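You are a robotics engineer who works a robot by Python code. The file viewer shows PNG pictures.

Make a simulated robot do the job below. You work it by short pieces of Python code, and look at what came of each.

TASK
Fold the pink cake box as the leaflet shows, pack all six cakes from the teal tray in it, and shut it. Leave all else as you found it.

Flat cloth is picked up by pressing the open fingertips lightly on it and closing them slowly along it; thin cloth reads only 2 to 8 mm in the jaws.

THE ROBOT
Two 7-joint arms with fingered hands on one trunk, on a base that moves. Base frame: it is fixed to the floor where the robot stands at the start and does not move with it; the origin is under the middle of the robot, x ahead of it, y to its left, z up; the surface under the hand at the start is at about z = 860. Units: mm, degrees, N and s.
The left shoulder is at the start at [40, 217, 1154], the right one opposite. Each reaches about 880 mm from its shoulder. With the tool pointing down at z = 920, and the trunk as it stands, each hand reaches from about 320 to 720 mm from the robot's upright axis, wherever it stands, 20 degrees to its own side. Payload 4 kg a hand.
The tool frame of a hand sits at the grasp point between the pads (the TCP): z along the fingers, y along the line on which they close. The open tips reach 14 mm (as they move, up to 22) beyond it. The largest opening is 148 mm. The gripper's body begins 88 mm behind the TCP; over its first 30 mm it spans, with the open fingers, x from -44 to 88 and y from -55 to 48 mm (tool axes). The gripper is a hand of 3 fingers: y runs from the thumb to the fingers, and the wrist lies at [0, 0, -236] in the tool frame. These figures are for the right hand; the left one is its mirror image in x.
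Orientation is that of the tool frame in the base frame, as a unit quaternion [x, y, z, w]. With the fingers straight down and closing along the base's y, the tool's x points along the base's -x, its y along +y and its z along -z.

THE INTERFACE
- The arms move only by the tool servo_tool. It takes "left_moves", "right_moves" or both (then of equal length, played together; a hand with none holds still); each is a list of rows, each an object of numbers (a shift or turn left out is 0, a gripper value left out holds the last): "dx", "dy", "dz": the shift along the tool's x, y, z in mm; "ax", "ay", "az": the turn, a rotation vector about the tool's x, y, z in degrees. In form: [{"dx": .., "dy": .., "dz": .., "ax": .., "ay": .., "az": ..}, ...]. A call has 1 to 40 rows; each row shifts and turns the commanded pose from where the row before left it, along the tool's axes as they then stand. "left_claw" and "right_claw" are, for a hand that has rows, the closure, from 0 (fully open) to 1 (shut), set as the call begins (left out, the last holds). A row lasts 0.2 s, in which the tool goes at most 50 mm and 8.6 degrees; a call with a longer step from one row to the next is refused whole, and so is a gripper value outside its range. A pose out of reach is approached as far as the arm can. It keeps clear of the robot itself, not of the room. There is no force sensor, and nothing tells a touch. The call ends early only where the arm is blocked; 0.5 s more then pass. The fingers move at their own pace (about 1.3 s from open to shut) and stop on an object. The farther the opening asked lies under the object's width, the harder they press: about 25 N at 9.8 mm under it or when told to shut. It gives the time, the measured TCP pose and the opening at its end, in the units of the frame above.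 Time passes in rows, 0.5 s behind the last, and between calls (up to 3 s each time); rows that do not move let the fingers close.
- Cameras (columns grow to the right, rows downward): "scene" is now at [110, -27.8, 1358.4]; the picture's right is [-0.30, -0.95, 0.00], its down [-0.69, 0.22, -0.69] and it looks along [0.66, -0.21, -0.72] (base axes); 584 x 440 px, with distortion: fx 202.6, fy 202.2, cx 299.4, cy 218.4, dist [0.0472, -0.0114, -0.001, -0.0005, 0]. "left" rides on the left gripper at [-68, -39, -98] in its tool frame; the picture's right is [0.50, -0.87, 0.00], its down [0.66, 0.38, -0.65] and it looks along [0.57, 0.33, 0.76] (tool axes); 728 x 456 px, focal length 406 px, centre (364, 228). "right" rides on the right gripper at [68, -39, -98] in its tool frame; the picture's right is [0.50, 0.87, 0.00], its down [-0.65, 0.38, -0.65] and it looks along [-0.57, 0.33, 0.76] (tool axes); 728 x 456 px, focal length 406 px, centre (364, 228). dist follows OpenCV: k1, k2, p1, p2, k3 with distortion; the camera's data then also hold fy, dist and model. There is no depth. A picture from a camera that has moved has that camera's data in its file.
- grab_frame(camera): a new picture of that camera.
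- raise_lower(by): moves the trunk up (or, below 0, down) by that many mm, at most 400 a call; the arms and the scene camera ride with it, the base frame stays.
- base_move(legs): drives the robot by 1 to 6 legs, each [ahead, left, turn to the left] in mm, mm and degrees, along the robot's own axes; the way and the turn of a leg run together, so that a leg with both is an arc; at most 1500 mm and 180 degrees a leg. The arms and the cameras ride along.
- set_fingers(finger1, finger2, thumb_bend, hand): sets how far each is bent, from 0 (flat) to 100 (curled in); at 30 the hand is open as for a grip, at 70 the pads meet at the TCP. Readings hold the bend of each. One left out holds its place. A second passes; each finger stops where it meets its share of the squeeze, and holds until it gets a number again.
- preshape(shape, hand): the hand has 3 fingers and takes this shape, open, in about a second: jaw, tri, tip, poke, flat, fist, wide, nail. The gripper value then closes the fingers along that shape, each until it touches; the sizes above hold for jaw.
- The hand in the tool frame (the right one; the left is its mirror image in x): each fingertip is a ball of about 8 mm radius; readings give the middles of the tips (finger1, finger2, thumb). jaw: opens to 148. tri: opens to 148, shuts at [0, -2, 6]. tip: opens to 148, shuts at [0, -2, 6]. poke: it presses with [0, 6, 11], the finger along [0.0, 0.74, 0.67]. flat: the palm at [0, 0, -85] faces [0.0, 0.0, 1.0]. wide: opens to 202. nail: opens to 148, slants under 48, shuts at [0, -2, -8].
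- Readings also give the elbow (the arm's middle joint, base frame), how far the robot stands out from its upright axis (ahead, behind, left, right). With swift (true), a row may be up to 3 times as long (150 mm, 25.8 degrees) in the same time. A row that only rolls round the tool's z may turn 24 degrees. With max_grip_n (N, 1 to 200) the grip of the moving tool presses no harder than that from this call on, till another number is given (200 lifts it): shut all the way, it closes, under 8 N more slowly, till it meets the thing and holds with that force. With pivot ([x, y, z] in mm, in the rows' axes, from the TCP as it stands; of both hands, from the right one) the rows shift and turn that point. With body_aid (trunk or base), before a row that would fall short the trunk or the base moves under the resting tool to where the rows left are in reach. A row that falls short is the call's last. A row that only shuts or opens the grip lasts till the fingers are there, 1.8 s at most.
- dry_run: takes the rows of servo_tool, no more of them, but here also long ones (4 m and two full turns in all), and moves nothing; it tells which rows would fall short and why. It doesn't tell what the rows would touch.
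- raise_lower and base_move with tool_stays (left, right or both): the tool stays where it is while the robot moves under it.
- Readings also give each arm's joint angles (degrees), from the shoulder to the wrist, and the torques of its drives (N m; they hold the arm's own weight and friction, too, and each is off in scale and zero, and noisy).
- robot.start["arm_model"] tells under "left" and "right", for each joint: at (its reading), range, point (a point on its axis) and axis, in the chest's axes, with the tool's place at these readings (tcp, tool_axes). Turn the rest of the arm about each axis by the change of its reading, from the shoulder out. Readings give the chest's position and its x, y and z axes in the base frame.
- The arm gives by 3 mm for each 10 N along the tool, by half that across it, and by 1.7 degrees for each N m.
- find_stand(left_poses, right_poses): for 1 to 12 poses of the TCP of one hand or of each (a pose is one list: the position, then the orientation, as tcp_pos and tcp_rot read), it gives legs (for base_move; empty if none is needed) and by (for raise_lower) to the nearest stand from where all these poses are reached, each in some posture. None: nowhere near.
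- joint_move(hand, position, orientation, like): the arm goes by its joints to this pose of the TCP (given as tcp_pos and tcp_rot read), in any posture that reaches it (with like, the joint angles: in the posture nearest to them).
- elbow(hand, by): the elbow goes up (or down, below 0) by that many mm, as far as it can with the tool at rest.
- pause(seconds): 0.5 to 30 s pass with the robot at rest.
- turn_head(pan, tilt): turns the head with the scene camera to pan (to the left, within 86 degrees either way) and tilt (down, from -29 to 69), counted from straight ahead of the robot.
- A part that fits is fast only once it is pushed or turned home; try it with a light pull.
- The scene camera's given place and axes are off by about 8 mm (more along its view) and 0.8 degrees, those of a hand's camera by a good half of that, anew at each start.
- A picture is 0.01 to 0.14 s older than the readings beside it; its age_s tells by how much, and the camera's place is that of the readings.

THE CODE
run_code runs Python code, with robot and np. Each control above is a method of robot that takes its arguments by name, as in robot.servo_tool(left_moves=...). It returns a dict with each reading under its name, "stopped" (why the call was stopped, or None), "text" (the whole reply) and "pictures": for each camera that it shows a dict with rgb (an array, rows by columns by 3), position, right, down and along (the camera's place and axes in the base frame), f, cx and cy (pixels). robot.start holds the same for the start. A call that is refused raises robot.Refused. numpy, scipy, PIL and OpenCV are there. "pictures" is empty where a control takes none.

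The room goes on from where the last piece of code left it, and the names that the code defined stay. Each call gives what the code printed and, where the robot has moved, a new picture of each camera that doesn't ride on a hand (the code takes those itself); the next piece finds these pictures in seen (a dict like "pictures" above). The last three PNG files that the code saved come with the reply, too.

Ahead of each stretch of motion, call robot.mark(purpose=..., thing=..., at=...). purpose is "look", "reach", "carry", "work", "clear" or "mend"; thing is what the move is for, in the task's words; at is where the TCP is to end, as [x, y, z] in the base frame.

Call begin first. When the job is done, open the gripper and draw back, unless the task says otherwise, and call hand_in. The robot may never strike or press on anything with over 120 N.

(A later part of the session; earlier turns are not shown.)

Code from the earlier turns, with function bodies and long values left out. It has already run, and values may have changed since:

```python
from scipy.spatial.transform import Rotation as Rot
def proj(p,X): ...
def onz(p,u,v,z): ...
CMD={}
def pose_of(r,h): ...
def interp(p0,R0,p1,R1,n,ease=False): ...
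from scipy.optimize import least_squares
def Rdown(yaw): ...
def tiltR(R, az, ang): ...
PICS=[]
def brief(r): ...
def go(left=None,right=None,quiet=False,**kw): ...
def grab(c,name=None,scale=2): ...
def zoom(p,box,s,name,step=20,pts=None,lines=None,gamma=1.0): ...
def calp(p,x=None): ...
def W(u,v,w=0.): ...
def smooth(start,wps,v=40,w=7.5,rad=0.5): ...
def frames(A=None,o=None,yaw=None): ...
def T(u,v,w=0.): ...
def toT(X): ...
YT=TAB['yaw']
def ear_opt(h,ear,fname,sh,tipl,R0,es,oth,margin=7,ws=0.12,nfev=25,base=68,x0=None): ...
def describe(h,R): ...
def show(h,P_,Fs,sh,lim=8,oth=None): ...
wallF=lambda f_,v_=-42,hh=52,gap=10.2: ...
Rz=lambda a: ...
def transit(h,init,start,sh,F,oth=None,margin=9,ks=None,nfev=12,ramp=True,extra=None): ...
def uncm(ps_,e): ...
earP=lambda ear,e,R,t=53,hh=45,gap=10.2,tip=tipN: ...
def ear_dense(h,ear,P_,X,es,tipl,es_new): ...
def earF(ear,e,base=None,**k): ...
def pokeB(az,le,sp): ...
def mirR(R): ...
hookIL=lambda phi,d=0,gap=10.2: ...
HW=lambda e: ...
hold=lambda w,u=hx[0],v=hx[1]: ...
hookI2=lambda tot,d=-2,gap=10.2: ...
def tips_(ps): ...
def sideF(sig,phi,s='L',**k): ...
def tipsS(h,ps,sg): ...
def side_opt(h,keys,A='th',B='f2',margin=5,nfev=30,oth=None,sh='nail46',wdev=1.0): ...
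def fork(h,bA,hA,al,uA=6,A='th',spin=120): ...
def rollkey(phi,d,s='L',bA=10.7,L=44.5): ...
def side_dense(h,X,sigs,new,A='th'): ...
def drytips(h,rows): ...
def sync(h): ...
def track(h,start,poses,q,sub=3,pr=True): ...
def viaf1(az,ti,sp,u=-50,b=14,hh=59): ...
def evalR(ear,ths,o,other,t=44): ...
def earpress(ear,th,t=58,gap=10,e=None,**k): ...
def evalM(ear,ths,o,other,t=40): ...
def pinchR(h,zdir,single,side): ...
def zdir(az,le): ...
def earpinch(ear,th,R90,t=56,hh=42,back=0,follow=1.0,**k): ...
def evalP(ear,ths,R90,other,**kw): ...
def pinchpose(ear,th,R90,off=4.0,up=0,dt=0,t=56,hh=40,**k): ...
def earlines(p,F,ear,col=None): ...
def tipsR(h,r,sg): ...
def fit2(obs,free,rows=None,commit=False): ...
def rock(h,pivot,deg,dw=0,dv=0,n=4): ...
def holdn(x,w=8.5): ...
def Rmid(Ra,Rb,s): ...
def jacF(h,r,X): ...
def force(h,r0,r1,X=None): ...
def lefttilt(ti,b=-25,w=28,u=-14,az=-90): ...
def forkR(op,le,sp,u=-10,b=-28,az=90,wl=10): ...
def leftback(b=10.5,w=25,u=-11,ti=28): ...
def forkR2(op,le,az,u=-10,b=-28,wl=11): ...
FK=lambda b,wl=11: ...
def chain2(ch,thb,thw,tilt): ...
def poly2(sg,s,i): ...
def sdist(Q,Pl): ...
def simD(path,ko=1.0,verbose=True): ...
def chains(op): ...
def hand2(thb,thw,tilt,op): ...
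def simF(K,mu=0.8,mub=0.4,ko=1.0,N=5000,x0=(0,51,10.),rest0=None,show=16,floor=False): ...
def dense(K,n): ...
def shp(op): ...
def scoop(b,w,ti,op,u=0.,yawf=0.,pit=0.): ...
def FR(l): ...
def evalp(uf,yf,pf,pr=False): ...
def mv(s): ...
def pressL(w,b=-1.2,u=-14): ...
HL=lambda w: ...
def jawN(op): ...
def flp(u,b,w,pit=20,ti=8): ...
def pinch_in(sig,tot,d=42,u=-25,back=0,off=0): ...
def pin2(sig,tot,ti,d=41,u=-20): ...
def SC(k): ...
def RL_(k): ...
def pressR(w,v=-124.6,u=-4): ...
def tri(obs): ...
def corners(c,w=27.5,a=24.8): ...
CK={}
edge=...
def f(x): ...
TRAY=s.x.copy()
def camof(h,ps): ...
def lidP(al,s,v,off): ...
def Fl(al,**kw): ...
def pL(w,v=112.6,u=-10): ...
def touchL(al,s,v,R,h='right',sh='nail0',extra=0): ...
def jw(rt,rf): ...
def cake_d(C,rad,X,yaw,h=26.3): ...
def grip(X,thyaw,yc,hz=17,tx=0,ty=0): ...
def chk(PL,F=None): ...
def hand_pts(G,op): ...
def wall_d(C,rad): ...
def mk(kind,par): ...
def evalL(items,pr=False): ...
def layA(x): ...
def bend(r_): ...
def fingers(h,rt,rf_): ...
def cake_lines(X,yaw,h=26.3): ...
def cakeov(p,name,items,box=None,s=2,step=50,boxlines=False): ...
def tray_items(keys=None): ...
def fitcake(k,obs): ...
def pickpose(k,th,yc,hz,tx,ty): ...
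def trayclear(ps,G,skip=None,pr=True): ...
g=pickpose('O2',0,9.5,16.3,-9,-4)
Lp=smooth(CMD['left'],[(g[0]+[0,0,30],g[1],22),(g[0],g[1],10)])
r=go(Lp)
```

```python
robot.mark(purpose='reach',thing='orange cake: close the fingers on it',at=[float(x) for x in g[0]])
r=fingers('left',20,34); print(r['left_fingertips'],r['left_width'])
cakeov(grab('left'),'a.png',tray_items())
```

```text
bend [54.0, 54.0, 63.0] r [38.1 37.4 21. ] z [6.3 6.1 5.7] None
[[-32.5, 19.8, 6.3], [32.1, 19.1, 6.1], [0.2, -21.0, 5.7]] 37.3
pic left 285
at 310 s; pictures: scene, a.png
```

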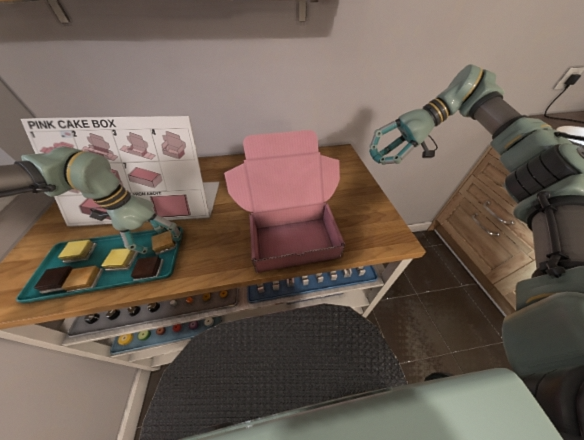

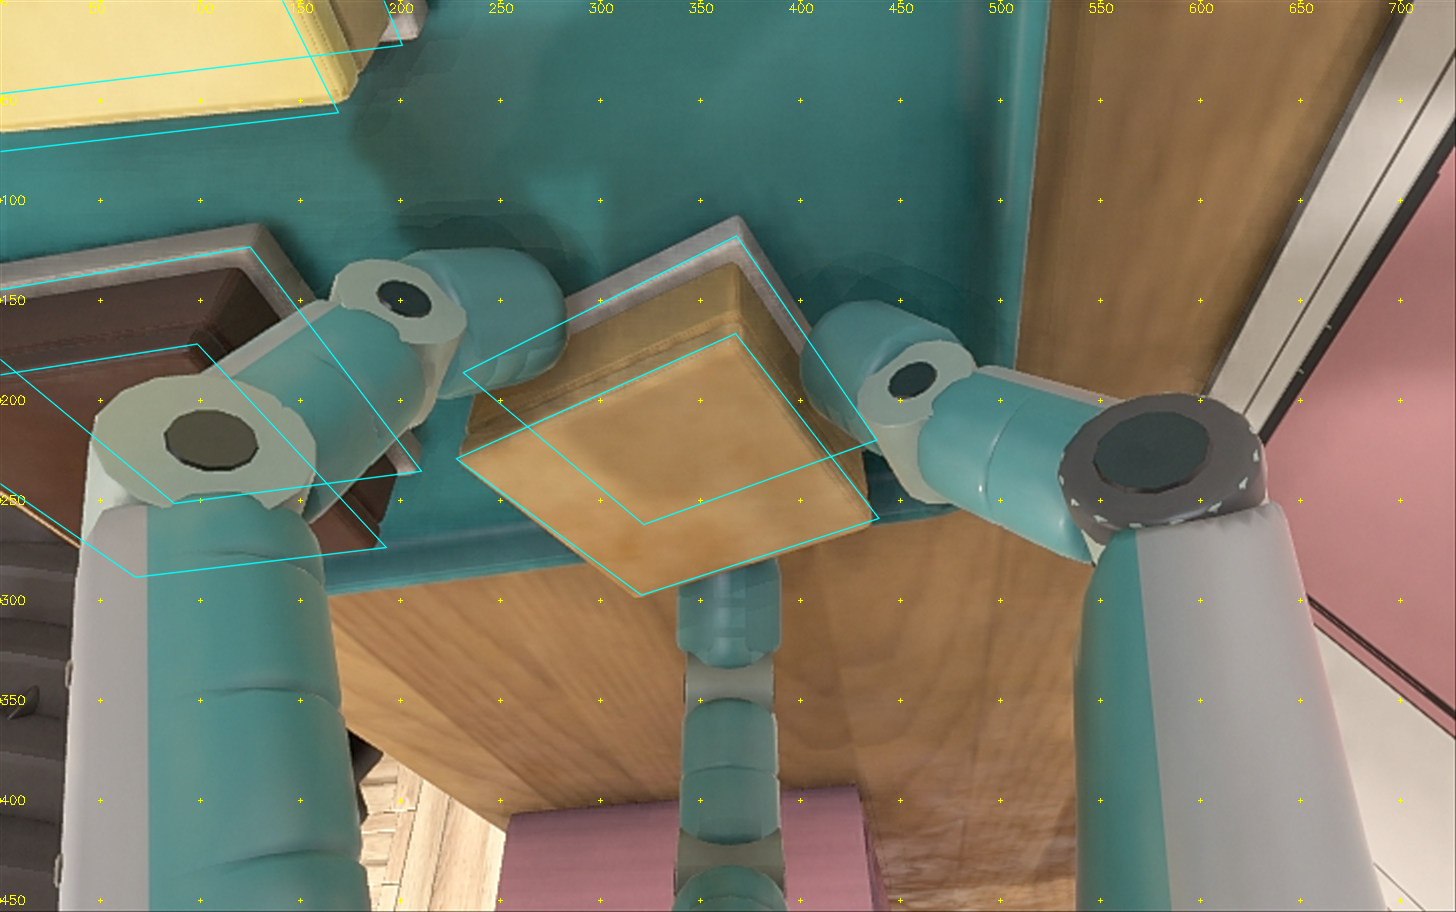

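```python
Lp=interp(*CMD['left'],g[0]+[0,0,28],g[1],4,ease=True)
robot.mark(purpose='carry',thing='orange cake into the pink box',at=[float(x) for x in W(-43,-57,22)])
r=go(Lp); print(r['left_fingertips'])
def held(ps,yc,hz,tx,ty):
    """underside middle and yaw of the cake for a hand pose"""
    R0_=tiltR(tiltR(Rdown(90),0,ty),90,tx); G=ps[1]*R0_.inv(); x=G.apply([1,0,0])
    return ps[0]+ps[1].apply([0,yc,6])-[0,0,hz],np.degrees(np.arctan2(x[1],x[0]))
cakeov(grab('left'),'a.png',[held(pose_of(r,'left'),10.5,16.3,-9,-4)])
zoom(grab('scene'),(100,170,220,290),8,'b.png',gamma=0.8)
```

```text
left [609.1 263.8 912.2] err [-1.1  0.2 -0.4] [-0.1  0.1 -0.1] w 37.3 bend [54.0, 55.0, 63.0] q [111, 48, -126, 89, -88, 78, 28]
right [ 580.2 -360.1 1054.6] err [0.2 0.6 0.7] [0.  0.1 0. ] w 0.0 bend [75.0, 75.0, 64.0] q [89, 50, -73, 53, -91, 119, 20]
[[-32.5, 19.8, 6.3], [31.3, 19.5, 6.2], [0.2, -21.0, 5.7]]
pic left 286
pic scene 287
at 311 s; pictures: scene, a.png, b.png
```

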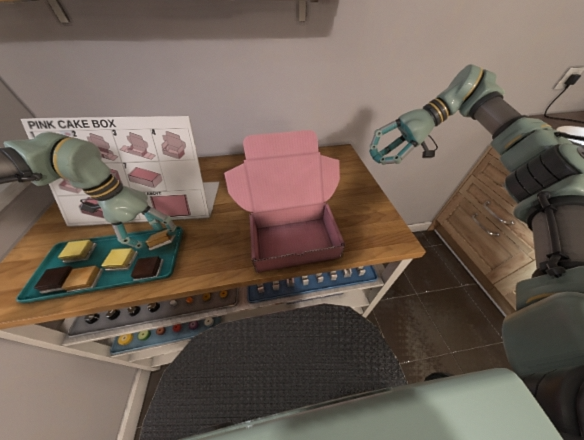

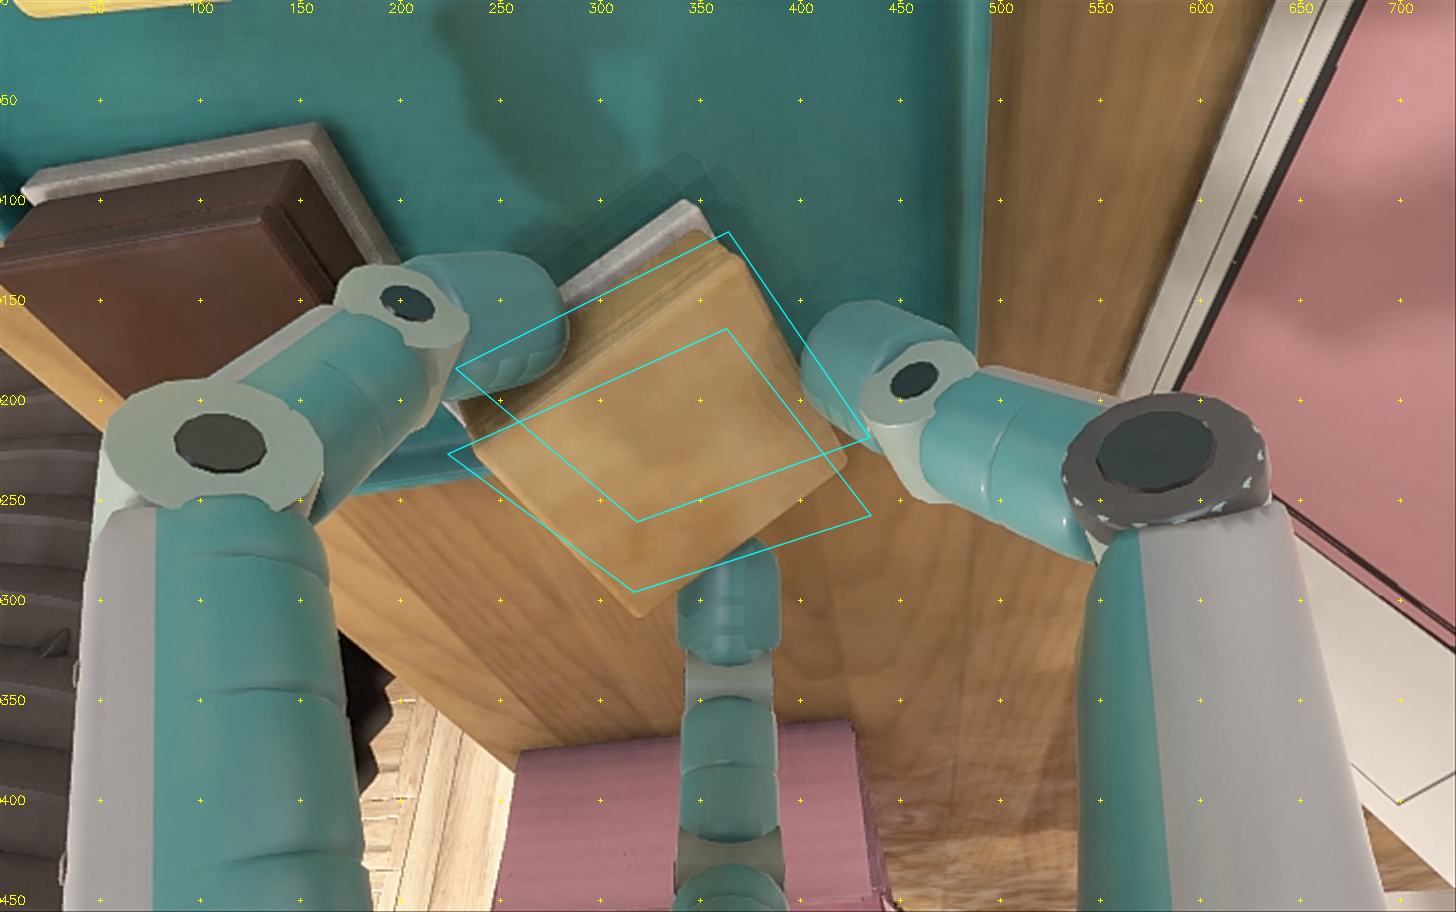

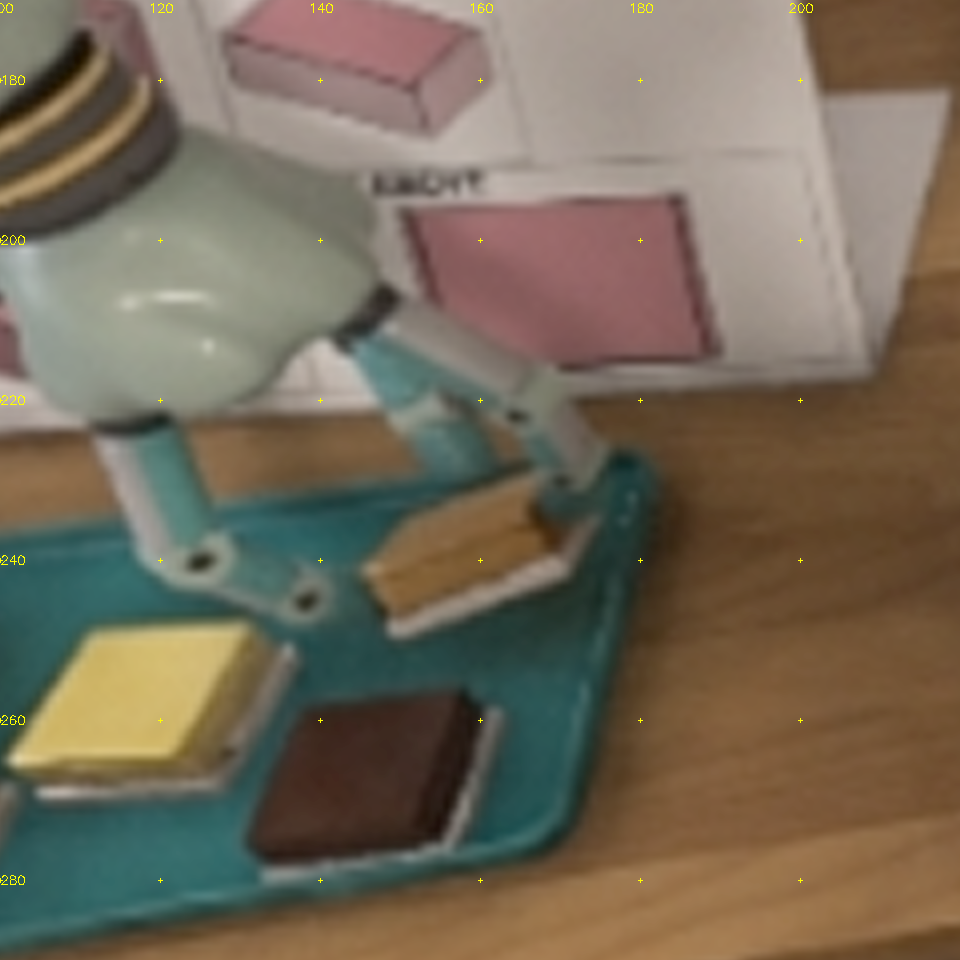

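```python
def fit6(pid,pp,X0,yaw0,extra=None):
    base=np.array([(-24.7,24.7,26.3),(24.7,24.7,26.3),(24.7,-24.7,26.3),(-24.7,-24.7,26.3),(-26.6,26.6,8),(26.6,26.6,8),(26.6,-26.6,8),(-26.6,-26.6,8)])
    def P(x): return X0+x[:3]+(Rot.from_euler('z',yaw0,degrees=True)*Rot.from_rotvec(np.radians(x[3:]))).apply(base-[0,0,13])+[0,0,13]
    def f(x): uv=proj(calp(PICS[pid]),P(x))[0]; return np.r_[np.concatenate([uv[j]-px for j,px in enumerate(pp) if px]),x*0.02]
    s=least_squares(f,np.zeros(6)); print(s.x.round(1),s.fun[:-6].round(1)); return s.x,P(s.x)
X,ya=held(pose_of(r,'left'),10.5,16.3,-9,-4)
x,P_=fit6(286,[(237,226),(369,128),(423,231),(319,308),None,(349,104)],X,ya); print(toT(P_).round(1))
X,ya=held(pose_of(PICS[285]['r'],'left'),10.5,16.3,-9,-4)
x,P_=fit6(285,[(230,229),(368,168),(436,260),(319,298),None,(368,118)],X,ya); print(toT(P_).round(1))
```

```text
[-4.6 -3.  -5.1 -3.4 28.7 -5.9] [-0.3 -0.6  0.5  0.9  0.3 -0.6  0.2  0.3 -0.6 -0.1]
[[ -90.9  391.4   58.2]
 [ -48.4  400.6   34.7]
 [ -35.9  353.    38.7]
 [ -78.3  343.8   62.2]
 [-101.1  389.4   42.9]
 [ -55.4  399.3   17.6]
 [ -41.9  348.    21.9]
 [ -87.6  338.1   47.3]]
[ 0.7 -2.  -0.7 -0.6  0.7 -0.5] [-0.6 -0.1 -0.2 -0.4  0.3 -0.4  0.1 -0.1  0.4  0.9]
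[[-94.8 388.1  27.1]
 [-48.1 404.2  26.4]
 [-32.1 357.4  27. ]
 [-78.8 341.4  27.6]
 [-97.4 389.1   8.8]
 [-47.1 406.3   8.1]
 [-29.8 356.    8.7]
 [-80.2 338.7   9.3]]
at 311 s; pictures: none, as the robot has not moved
```

```python
Lp=interp(*CMD['left'],g[0]+[0,0,0.5],g[1],5,ease=True)
robot.mark(purpose='mend',thing='orange cake: set it level again and firm up the grip',at=[float(x) for x in g[0]])
r=go(Lp); print(r['left_fingertips'])
p=grab('left'); cakeov(p,'a.png',[held(pose_of(r,'left'),10.5,16.3,-9,-4)])
```

```text
left [609.7 264.1 888.2] err [-0.5  0.5  3.1] [-0.1  0.1 -0.3] w 37.3 bend [54.0, 55.0, 63.0] q [108, 48, -126, 89, -88, 75, 28]
right [ 580.  -360.1 1054.6] err [0.  0.6 0.7] [0.  0.1 0. ] w 0.0 bend [75.0, 75.0, 64.0] q [89, 49, -73, 52, -91, 119, 20]
[[-32.3, 20.2, 6.0], [31.3, 19.5, 6.2], [0.2, -21.0, 5.7]]
pic left 288
at 313 s; pictures: scene, a.png
```

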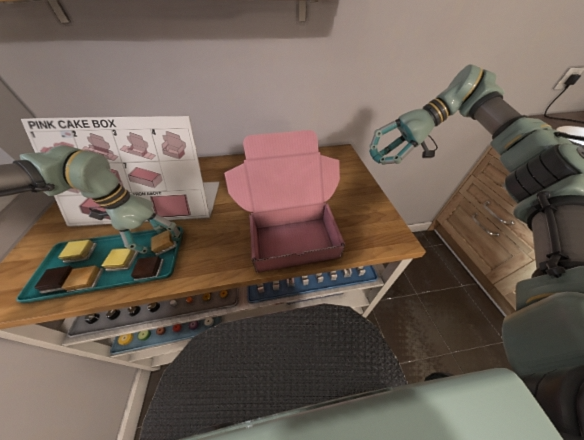

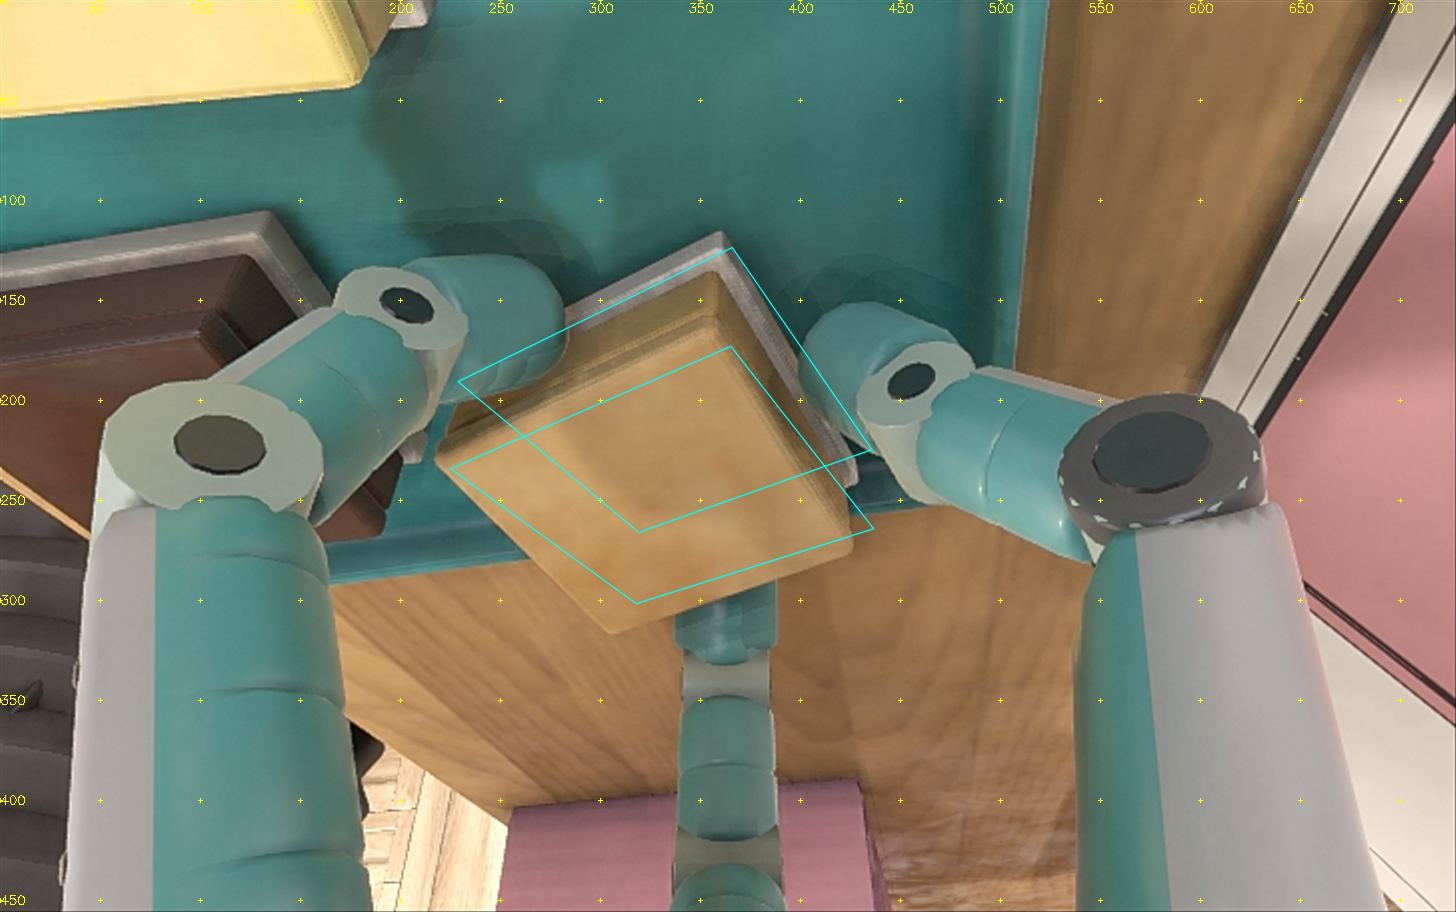

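```python
X,ya=T(*CK['O2'][:2],1.2),YT+CK['O2'][2]
x,P_=fit6(288,[(217,229),(357,165),(427,275),(305,317),None,(361,122),(429,240)],X,ya); print(toT(P_).round(1))
ps=pose_of(r,'left'); print(toT(ps[0]+ps[1].apply(r['left_fingertips'])).round(1))
force('left',PICS[285]['r'],r)
zoom(grab('scene'),(110,190,210,290),9,'b.png',gamma=0.8)
zoom(PICS[288],(180,90,500,350),5,'a.png',gamma=0.8)
```

```text
[-4.3  0.3  6.1 -9.3  3.4 -2. ] [-1.1 -0.1  0.2 -0.9  0.6 -0.   0.5 -0.7 -0.   1.7 -0.1 -0. ]
[[ -98.4  391.4   30.8]
 [ -51.3  406.1   28. ]
 [ -36.3  359.8   36.1]
 [ -83.3  345.    38.8]
 [-100.8  389.4   12.6]
 [ -50.2  405.4    9.6]
 [ -34.   355.4   18.2]
 [ -84.6  339.5   21.2]]
[[-84.4 400.6  16.8]
 [-62.8 341.6  26.6]
 [-34.8 383.6  19.3]]
left pushes with (box frame) [ 1.4 -0.2 -2.4] res [-0.8   0.42  0.48 -0.1  -0.02  0.03  0.05]
pic scene 289
at 313 s; pictures: b.png, a.png
```

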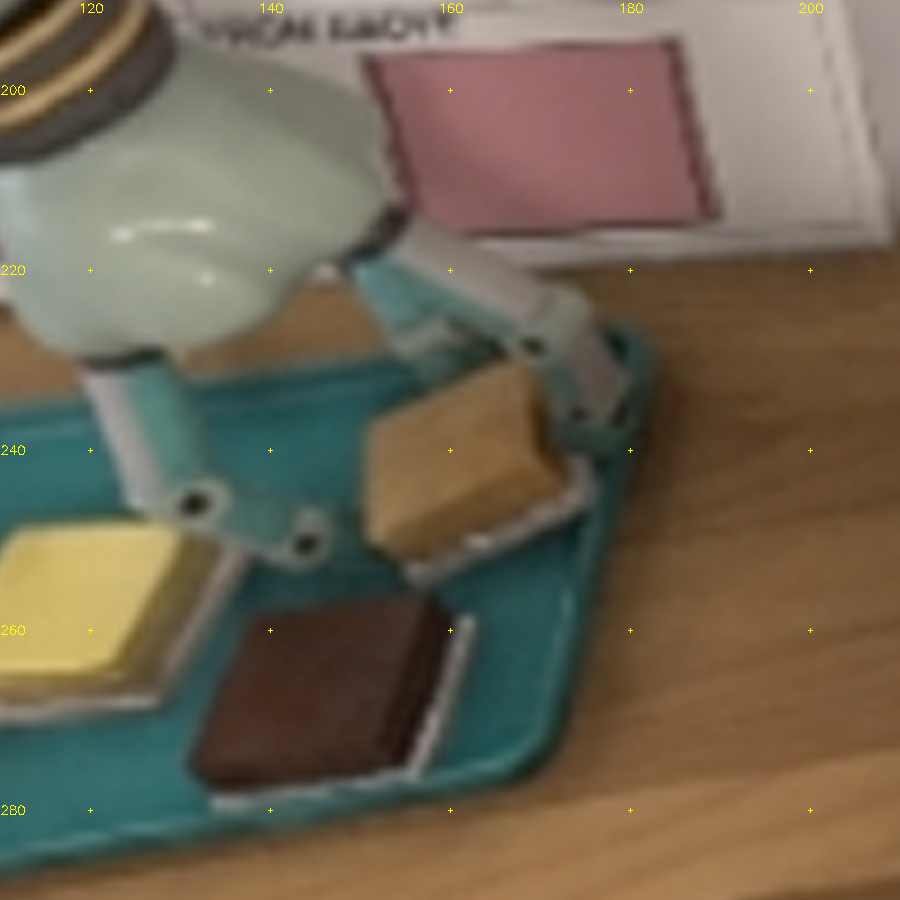

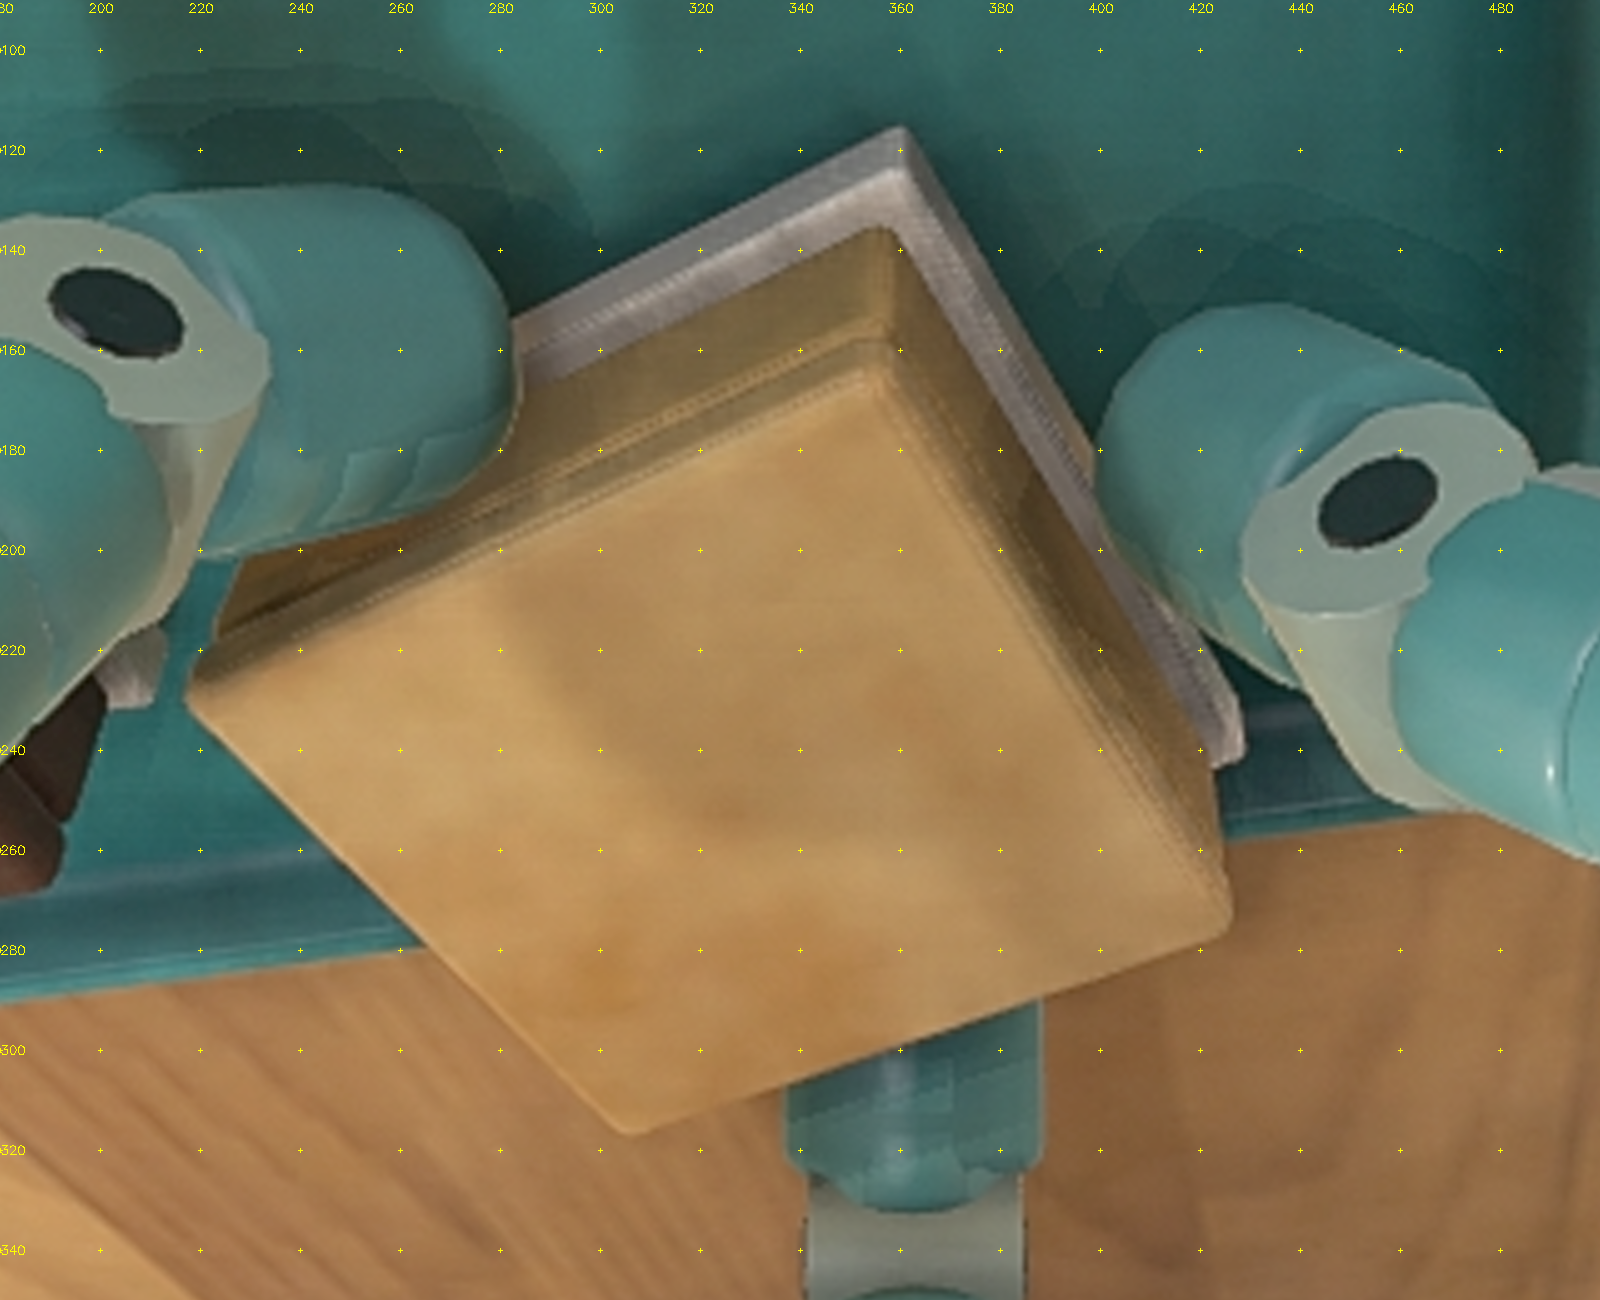

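```python
robot.mark(purpose='mend',thing='orange cake: let it sit flat and grip anew',at=[float(x) for x in g[0]])
r=fingers('left',23,43.5)
p=grab('left'); cakeov(p,'a.png',tray_items(),(130,60,530,360),4,20)
print(r['left_tcp_pos'],CMD['left'][0])
```

```text
bend [50.0, 50.0, 61.0] r [44.4 44.5 23.7] z [6.1 5.7 5.8] None
pic left 290
[609.8, 263.4, 884.6] [610.17893954 263.63345574 885.05716656]
at 314 s; pictures: scene, a.png
```

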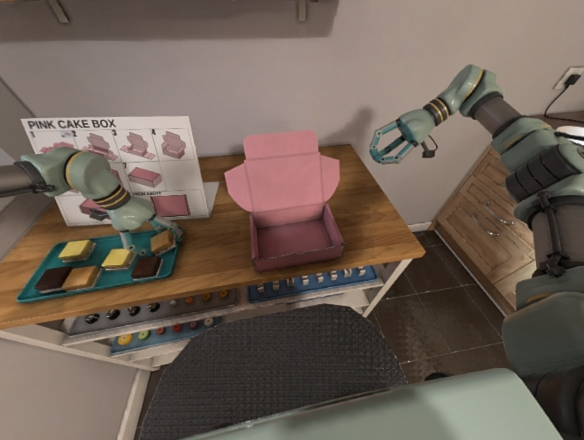

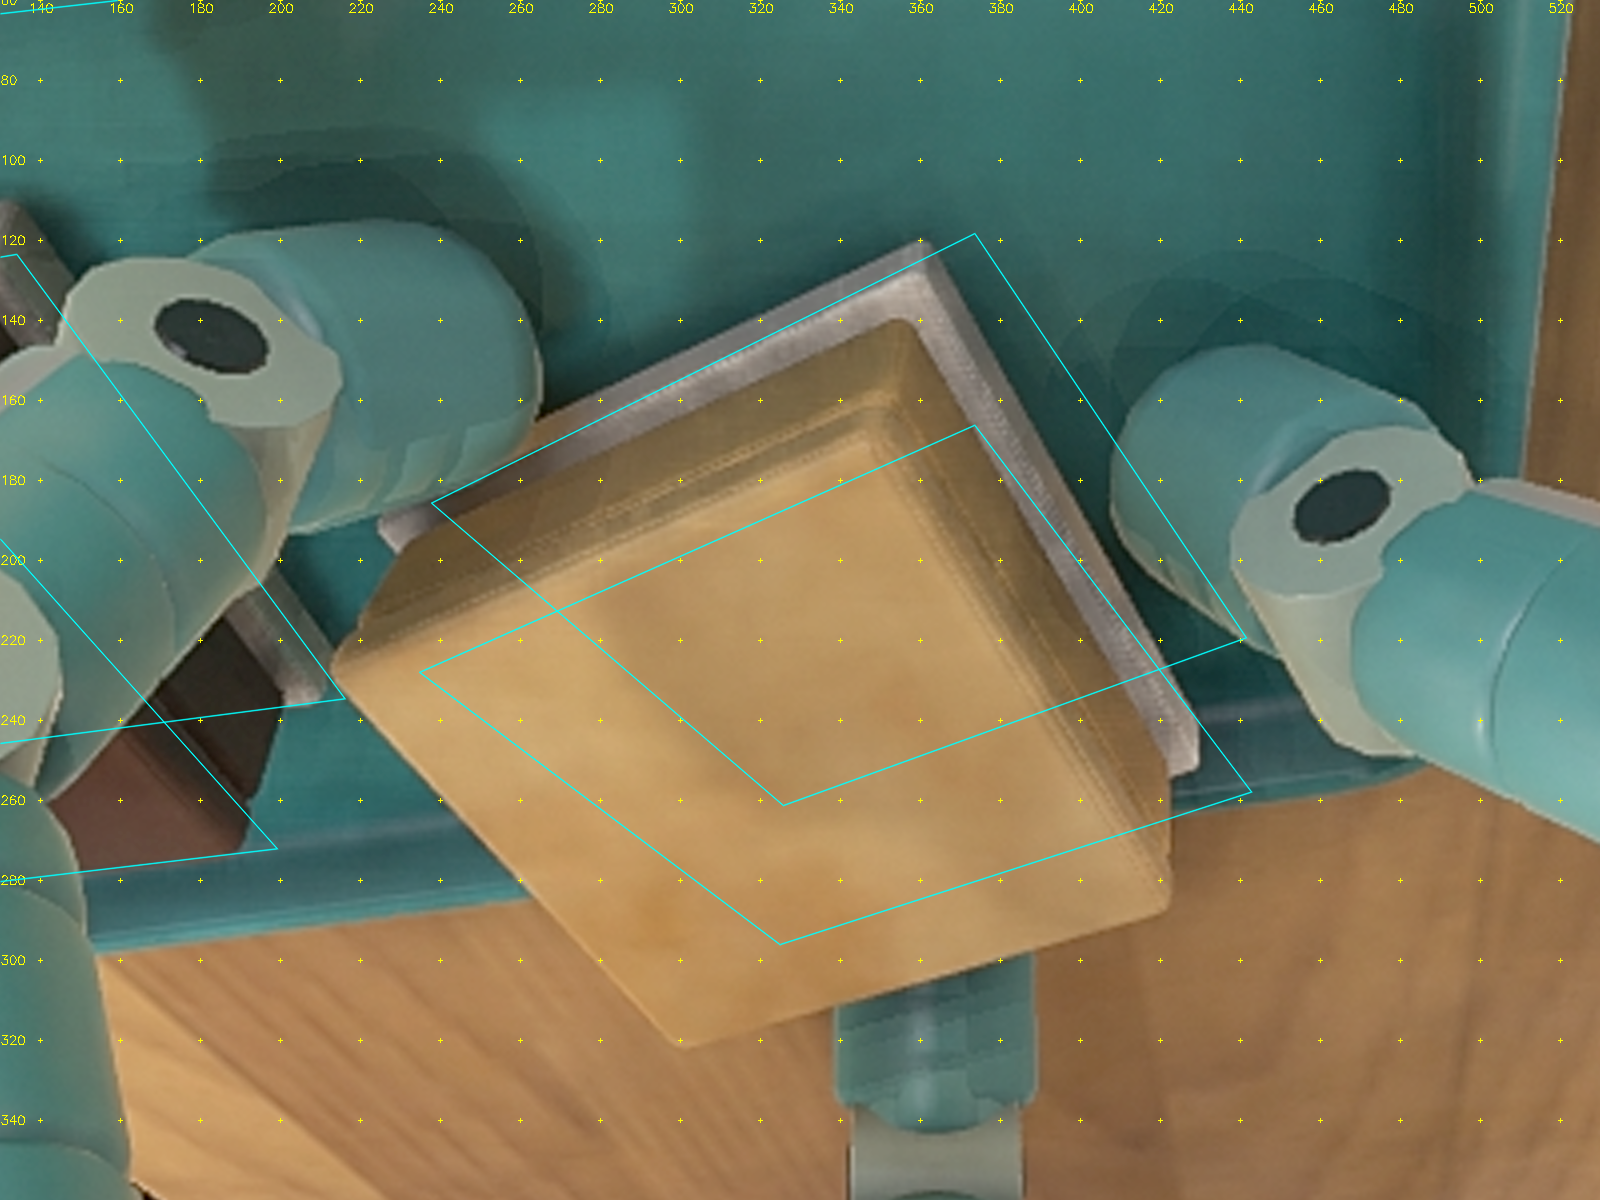

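```python
x,P_=fit6(290,[(212.5,228),(348,170),(423,286),(300.5,322.5),(224,191),(361,127),(430,251)],X,ya); print(toT(P_).round(1))
ps=pose_of(r,'left'); print(toT(ps[0]+ps[1].apply(r['left_fingertips'])).round(1))
Rc=Rot.from_euler('z',ya,degrees=True)*Rot.from_rotvec(np.radians(x[3:])); Xc=X+x[:3]+[0,0,13]-Rc.apply([0,0,13])
print('bottom corners',toT(Xc+Rc.apply([(-26.6,26.6,0),(26.6,26.6,0),(26.6,-26.6,0),(-26.6,-26.6,0)])).round(1))
print('tips in cake frame',Rc.inv().apply(ps[0]+ps[1].apply(r['left_fingertips'])-Xc).round(1))
for px in [(200,292),(240,286),(440,260),(470,256)]: print(toT(onz(calp(PICS[290]),*px,861.8+8)).round(1))
for px in [(200,268),(440,238)]: print(toT(onz(calp(PICS[290]),*px,861.8+2)).round(1))
```

```text
[ -5.7   1.3   7.4 -12.7  -0.5  -1.1] [-1.1 -0.4  1.2 -1.1  0.9  0.8  0.3 -1.4  0.2  0.4 -1.6  1.7  0.1  0. ]
[[-101.   391.8   28.9]
 [ -54.2  407.5   29.4]
 [ -38.9  361.8   40.3]
 [ -85.7  346.1   39.7]
 [-101.9  389.2   10.6]
 [ -51.5  406.2   11.2]
 [ -35.1  356.9   22.9]
 [ -85.5  340.    22.3]]
[[-87.7 405.4  12.2]
 [-63.9 333.5  24.9]
 [-32.1 384.   15.4]]
bottom corners [[-101.3  387.5    2.8]
 [ -50.9  404.5    3.4]
 [ -34.4  355.3   15.1]
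 [ -84.8  338.3   14.5]]
tips in cake frame [[ -7.9  36.8  11.8]
 [ -8.2 -39.8   7.5]
 [ 38.   -0.9   6. ]]
[-145.   325.4    8. ]
[-124.2  326.5    8. ]
[-30.6 328.4   8. ]
[-17.7 328.7   8. ]
[-140.8  336.4    2. ]
[-29.4 336.3   2. ]
at 314 s; pictures: none, as the robot has not moved
```

```python
edge[280]={'R':[(220,152.5),(300,140),(420,119.5)],'B':[(466.5,10),(467,70)],'F':[(80,5),(92,24),(165,131)]}
edge[284]={'R':[(160,296),(220,288.5),(280,281),(450,259.5)],'B':[(524,10),(518,80),(511,160)]}
edge[286]={'B':[(494,10),(489,120)],'R':[(185,245),(235,239)]}
def ftray(x):
    cu,cv,ya,a,b,h=x; res=[]; cs,sn=np.cos(np.radians(ya)),np.sin(np.radians(ya))
    for i,e in edge.items():
        for k,pp in e.items():
            for px in pp:
                q=toT(onz(calp(PICS[i]),*px,861.8+h))[:2]-[cu,cv]; X=cs*q[0]+sn*q[1]; Y=-sn*q[0]+cs*q[1]
                d={'B':X-a,'F':-X-a,'L':Y-b,'R':-Y-b}[k]; res.append(d*(1 if PICS[i]['cam']=='left' else 0.3))
    return np.array(res)
s=least_squares(ftray,TRAY,loss='soft_l1'); print(s.x.round(1),s.fun.round(1))
for h in (8,12,15,18):
    s2=least_squares(lambda y:ftray(np.r_[y,h]),TRAY[:5],loss='soft_l1'); print(h,s2.x.round(1),round(s2.cost,1))
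zoom(PICS[1],(100,100,240,260),8,'a.png',gamma=0.8)
zoom(PICS[284],(140,0,560,320),4,'b.png',gamma=0.7)
```

```text
[-94.4 500.    1.4  85.3 165.1  12.8] [-0.9 -1.  -0.8 -0.4 -0.4 -0.1 -0.1 -0.1  0.2 -0.2 -1.7 -1.5 -0.7  0.6
  0.9  0.1  0.4 -0.1 -0.4 -0.6  2.2  2.5  2.9  0.  -0.8  2.2  3.   0.1
  0.1  1.5  1.7  1.7  0.2  0.4  1.5  1.3  0.   1.   1.2  0.3  0.7 -1.5
 -1.  -0.1 -0.2  0.2  0.6  1.4 -0.3 -0.2 -0.1 -0.8 -1.2  0.4  1.6]
8 [-93.2 501.4   1.   87.8 170.1] 54.8
12 [-94.2 500.1   1.4  85.6 166. ] 24.0
15 [-95.3 499.4   1.6  84.4 162.7] 32.6
18 [-97.3 498.5   2.1  83.7 159.7] 68.6
at 314 s; pictures: a.png, b.png
```

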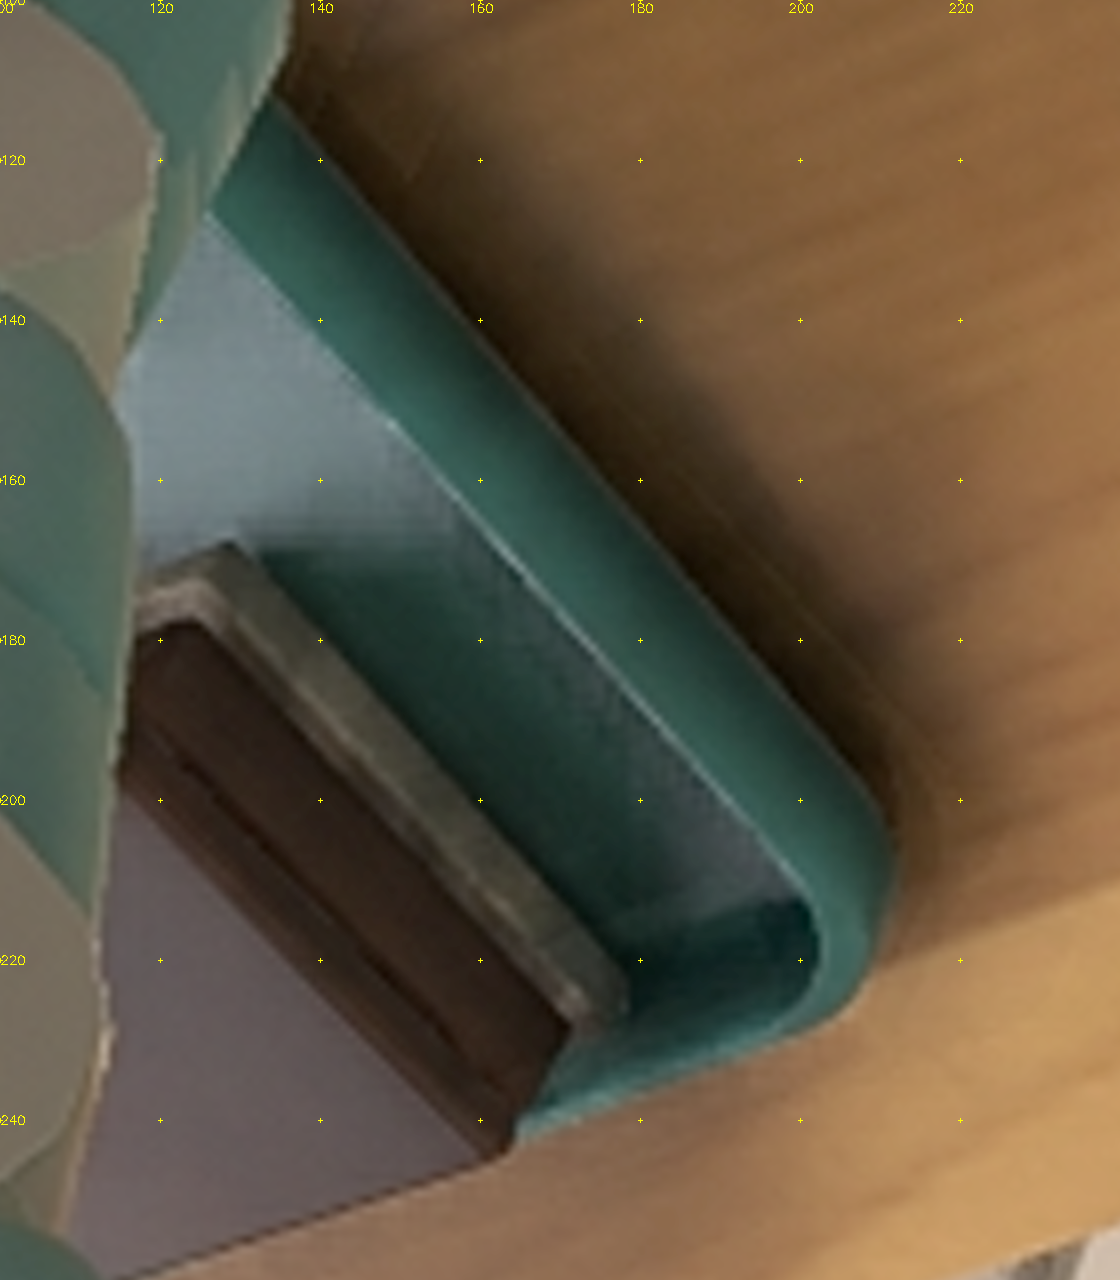

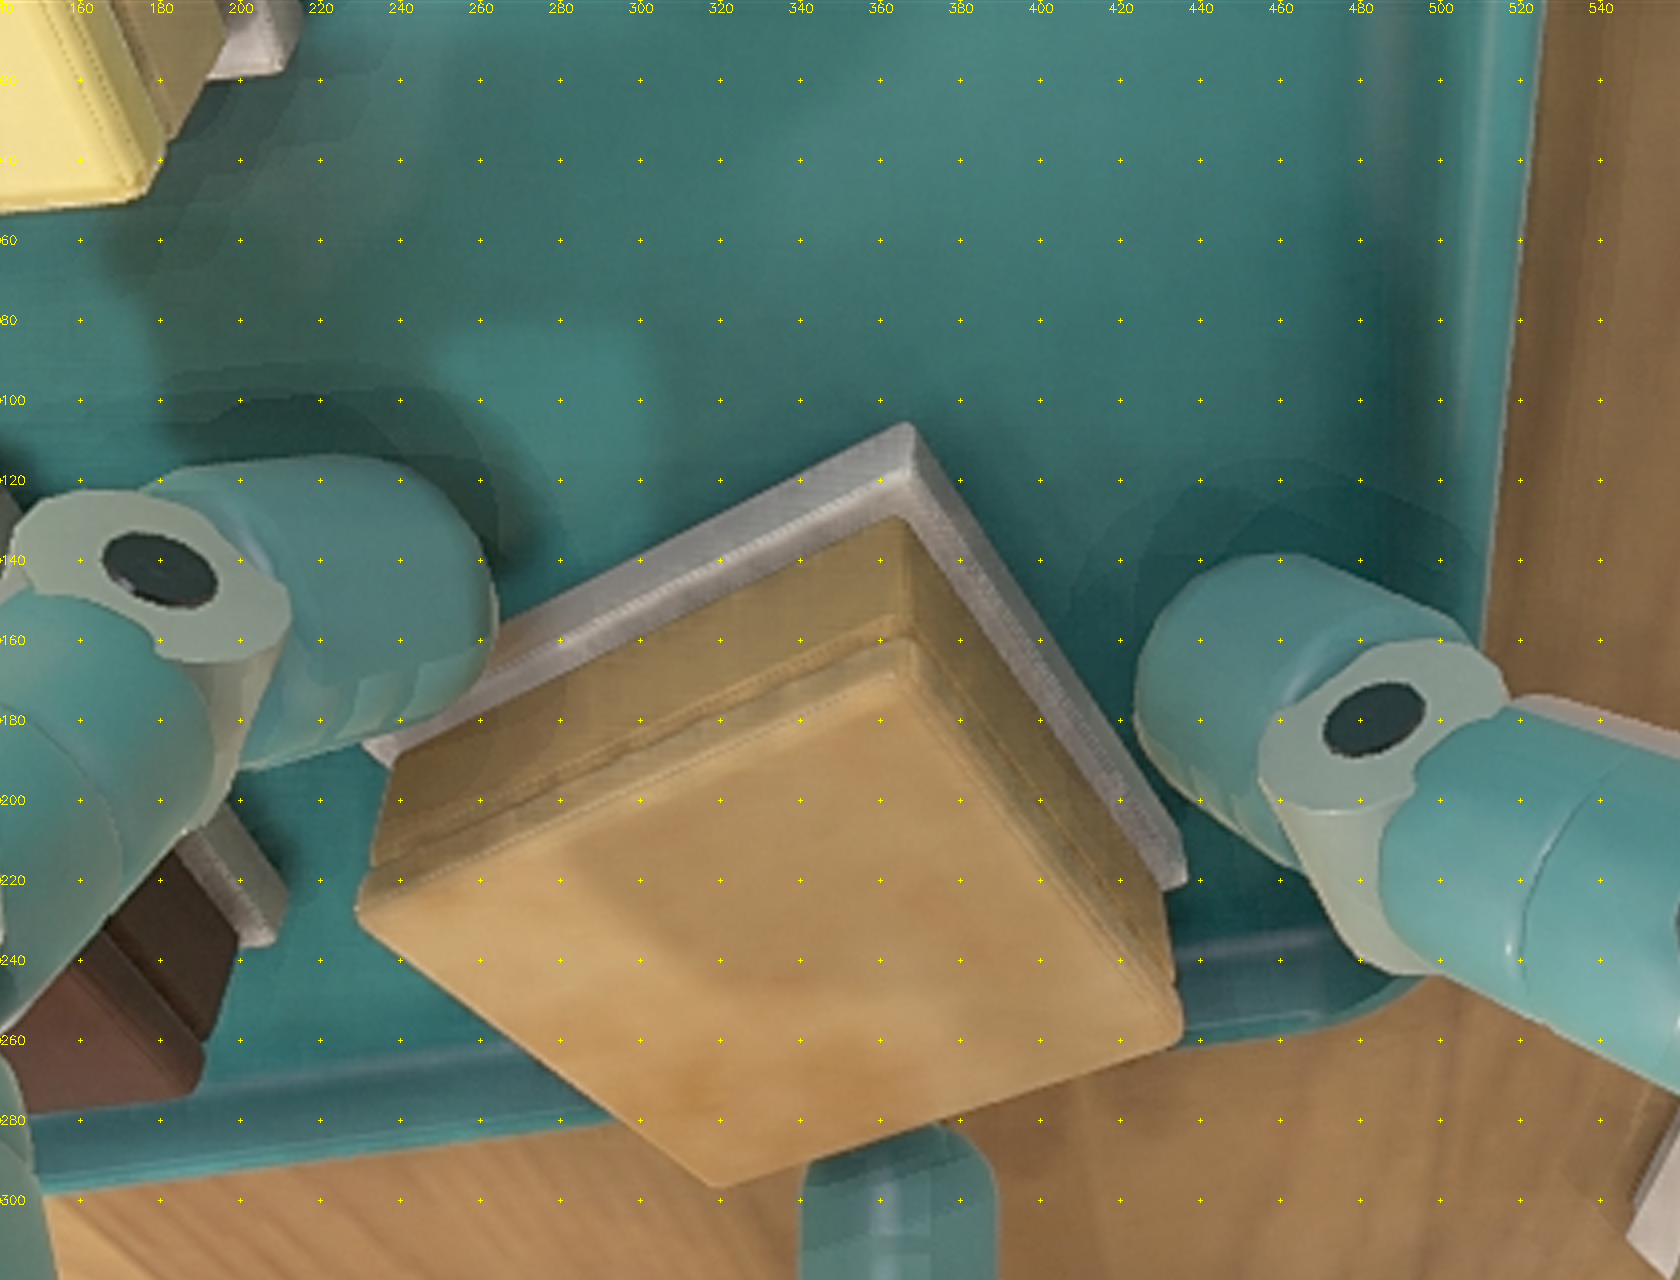

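```python
TRAY=s.x.copy()
def trayclear(ps,G,skip=(),pr=True):
    P,rad,N=hand_pts(G,(0,0)); C=ps[0]+ps[1].apply(P); out={}
    for k,c in CK.items():
        if k in skip: continue
        d=cake_d(C,rad,T(c[0],c[1],1.2),YT+c[2]); 
        if d.min()<10: out[k]=(round(float(d.min()),1),N[d.argmin()])
    q=toT(C); qq=Rot.from_euler('z',-TRAY[2],degrees=True).apply(q-[TRAY[0],TRAY[1],0]); e=np.minimum(TRAY[3]-2-np.abs(qq[:,0]),TRAY[4]-2-np.abs(qq[:,1]))
    d=np.hypot(np.maximum(np.abs(e)-2,0),np.maximum(q[:,2]-14,0))-rad
    out['rim']=(round(float(d.min()),1),N[d.argmin()]); out['floor']=round(float((q[:,2]-1.2-rad).min()),1)
    return out
rel=grip(np.zeros(3),0,15.5,16.3,-9,-4); g=(Xc+Rc.apply(rel[0]),Rc*rel[1])
Lp=interp(*CMD['left'],*g,4,ease=True)
P,rad,N=hand_pts((23.7,44.4),(0,0))
for ps in Lp:
    C=Rc.inv().apply(ps[0]+ps[1].apply(P)-Xc); d=cake_d(C,rad,np.zeros(3),0); print(d.min().round(1),N[d.argmin()],trayclear(ps,(23.7,44.4),('O2',)))
robot.mark(purpose='mend',thing='orange cake: grip it anew',at=[float(x) for x in g[0]])
r=go(Lp,max_grip_n=5)
r=fingers('left',10,32); print(r['left_fingertips'])
p=grab('left'); zoom(p,(130,60,530,360),4,'a.png',gamma=0.75,lines=[proj(calp(p),Xc+Rc.apply(L_))[0] for L_ in cake_lines(np.zeros(3),0)])
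```

```text
2.8 f10 {'rim': (5.5, 'f20'), 'floor': 2.9}
3.2 f10 {'rim': (9.9, 'f20'), 'floor': 2.3}
3.4 f10 {'rim': (14.3, 'f20'), 'floor': 1.8}
3.5 f10 {'rim': (14.9, 'th0'), 'floor': 1.5}
left [610.6 268.6 891.8] err [0.6 1.  0.4] [0.3 0.4 0.2] w 46.2 bend [50.0, 50.0, 61.0] q [104, 56, -120, 89, -81, 70, 20]
right [ 579.9 -359.8 1054.7] err [-0.1  0.9  0.8] [0.  0.1 0. ] w 0.0 bend [75.0, 75.0, 64.0] q [89, 49, -73, 52, -91, 119, 20]
bend [50.0, 56.0, 67.0] r [44.8 34.1 14.3] z [5.9 6.2 7.4] None
[[-38.6, 22.8, 5.9], [29.7, 16.7, 6.2], [-0.5, -14.3, 7.4]]
pic left 291
at 317 s; pictures: scene, a.png
```

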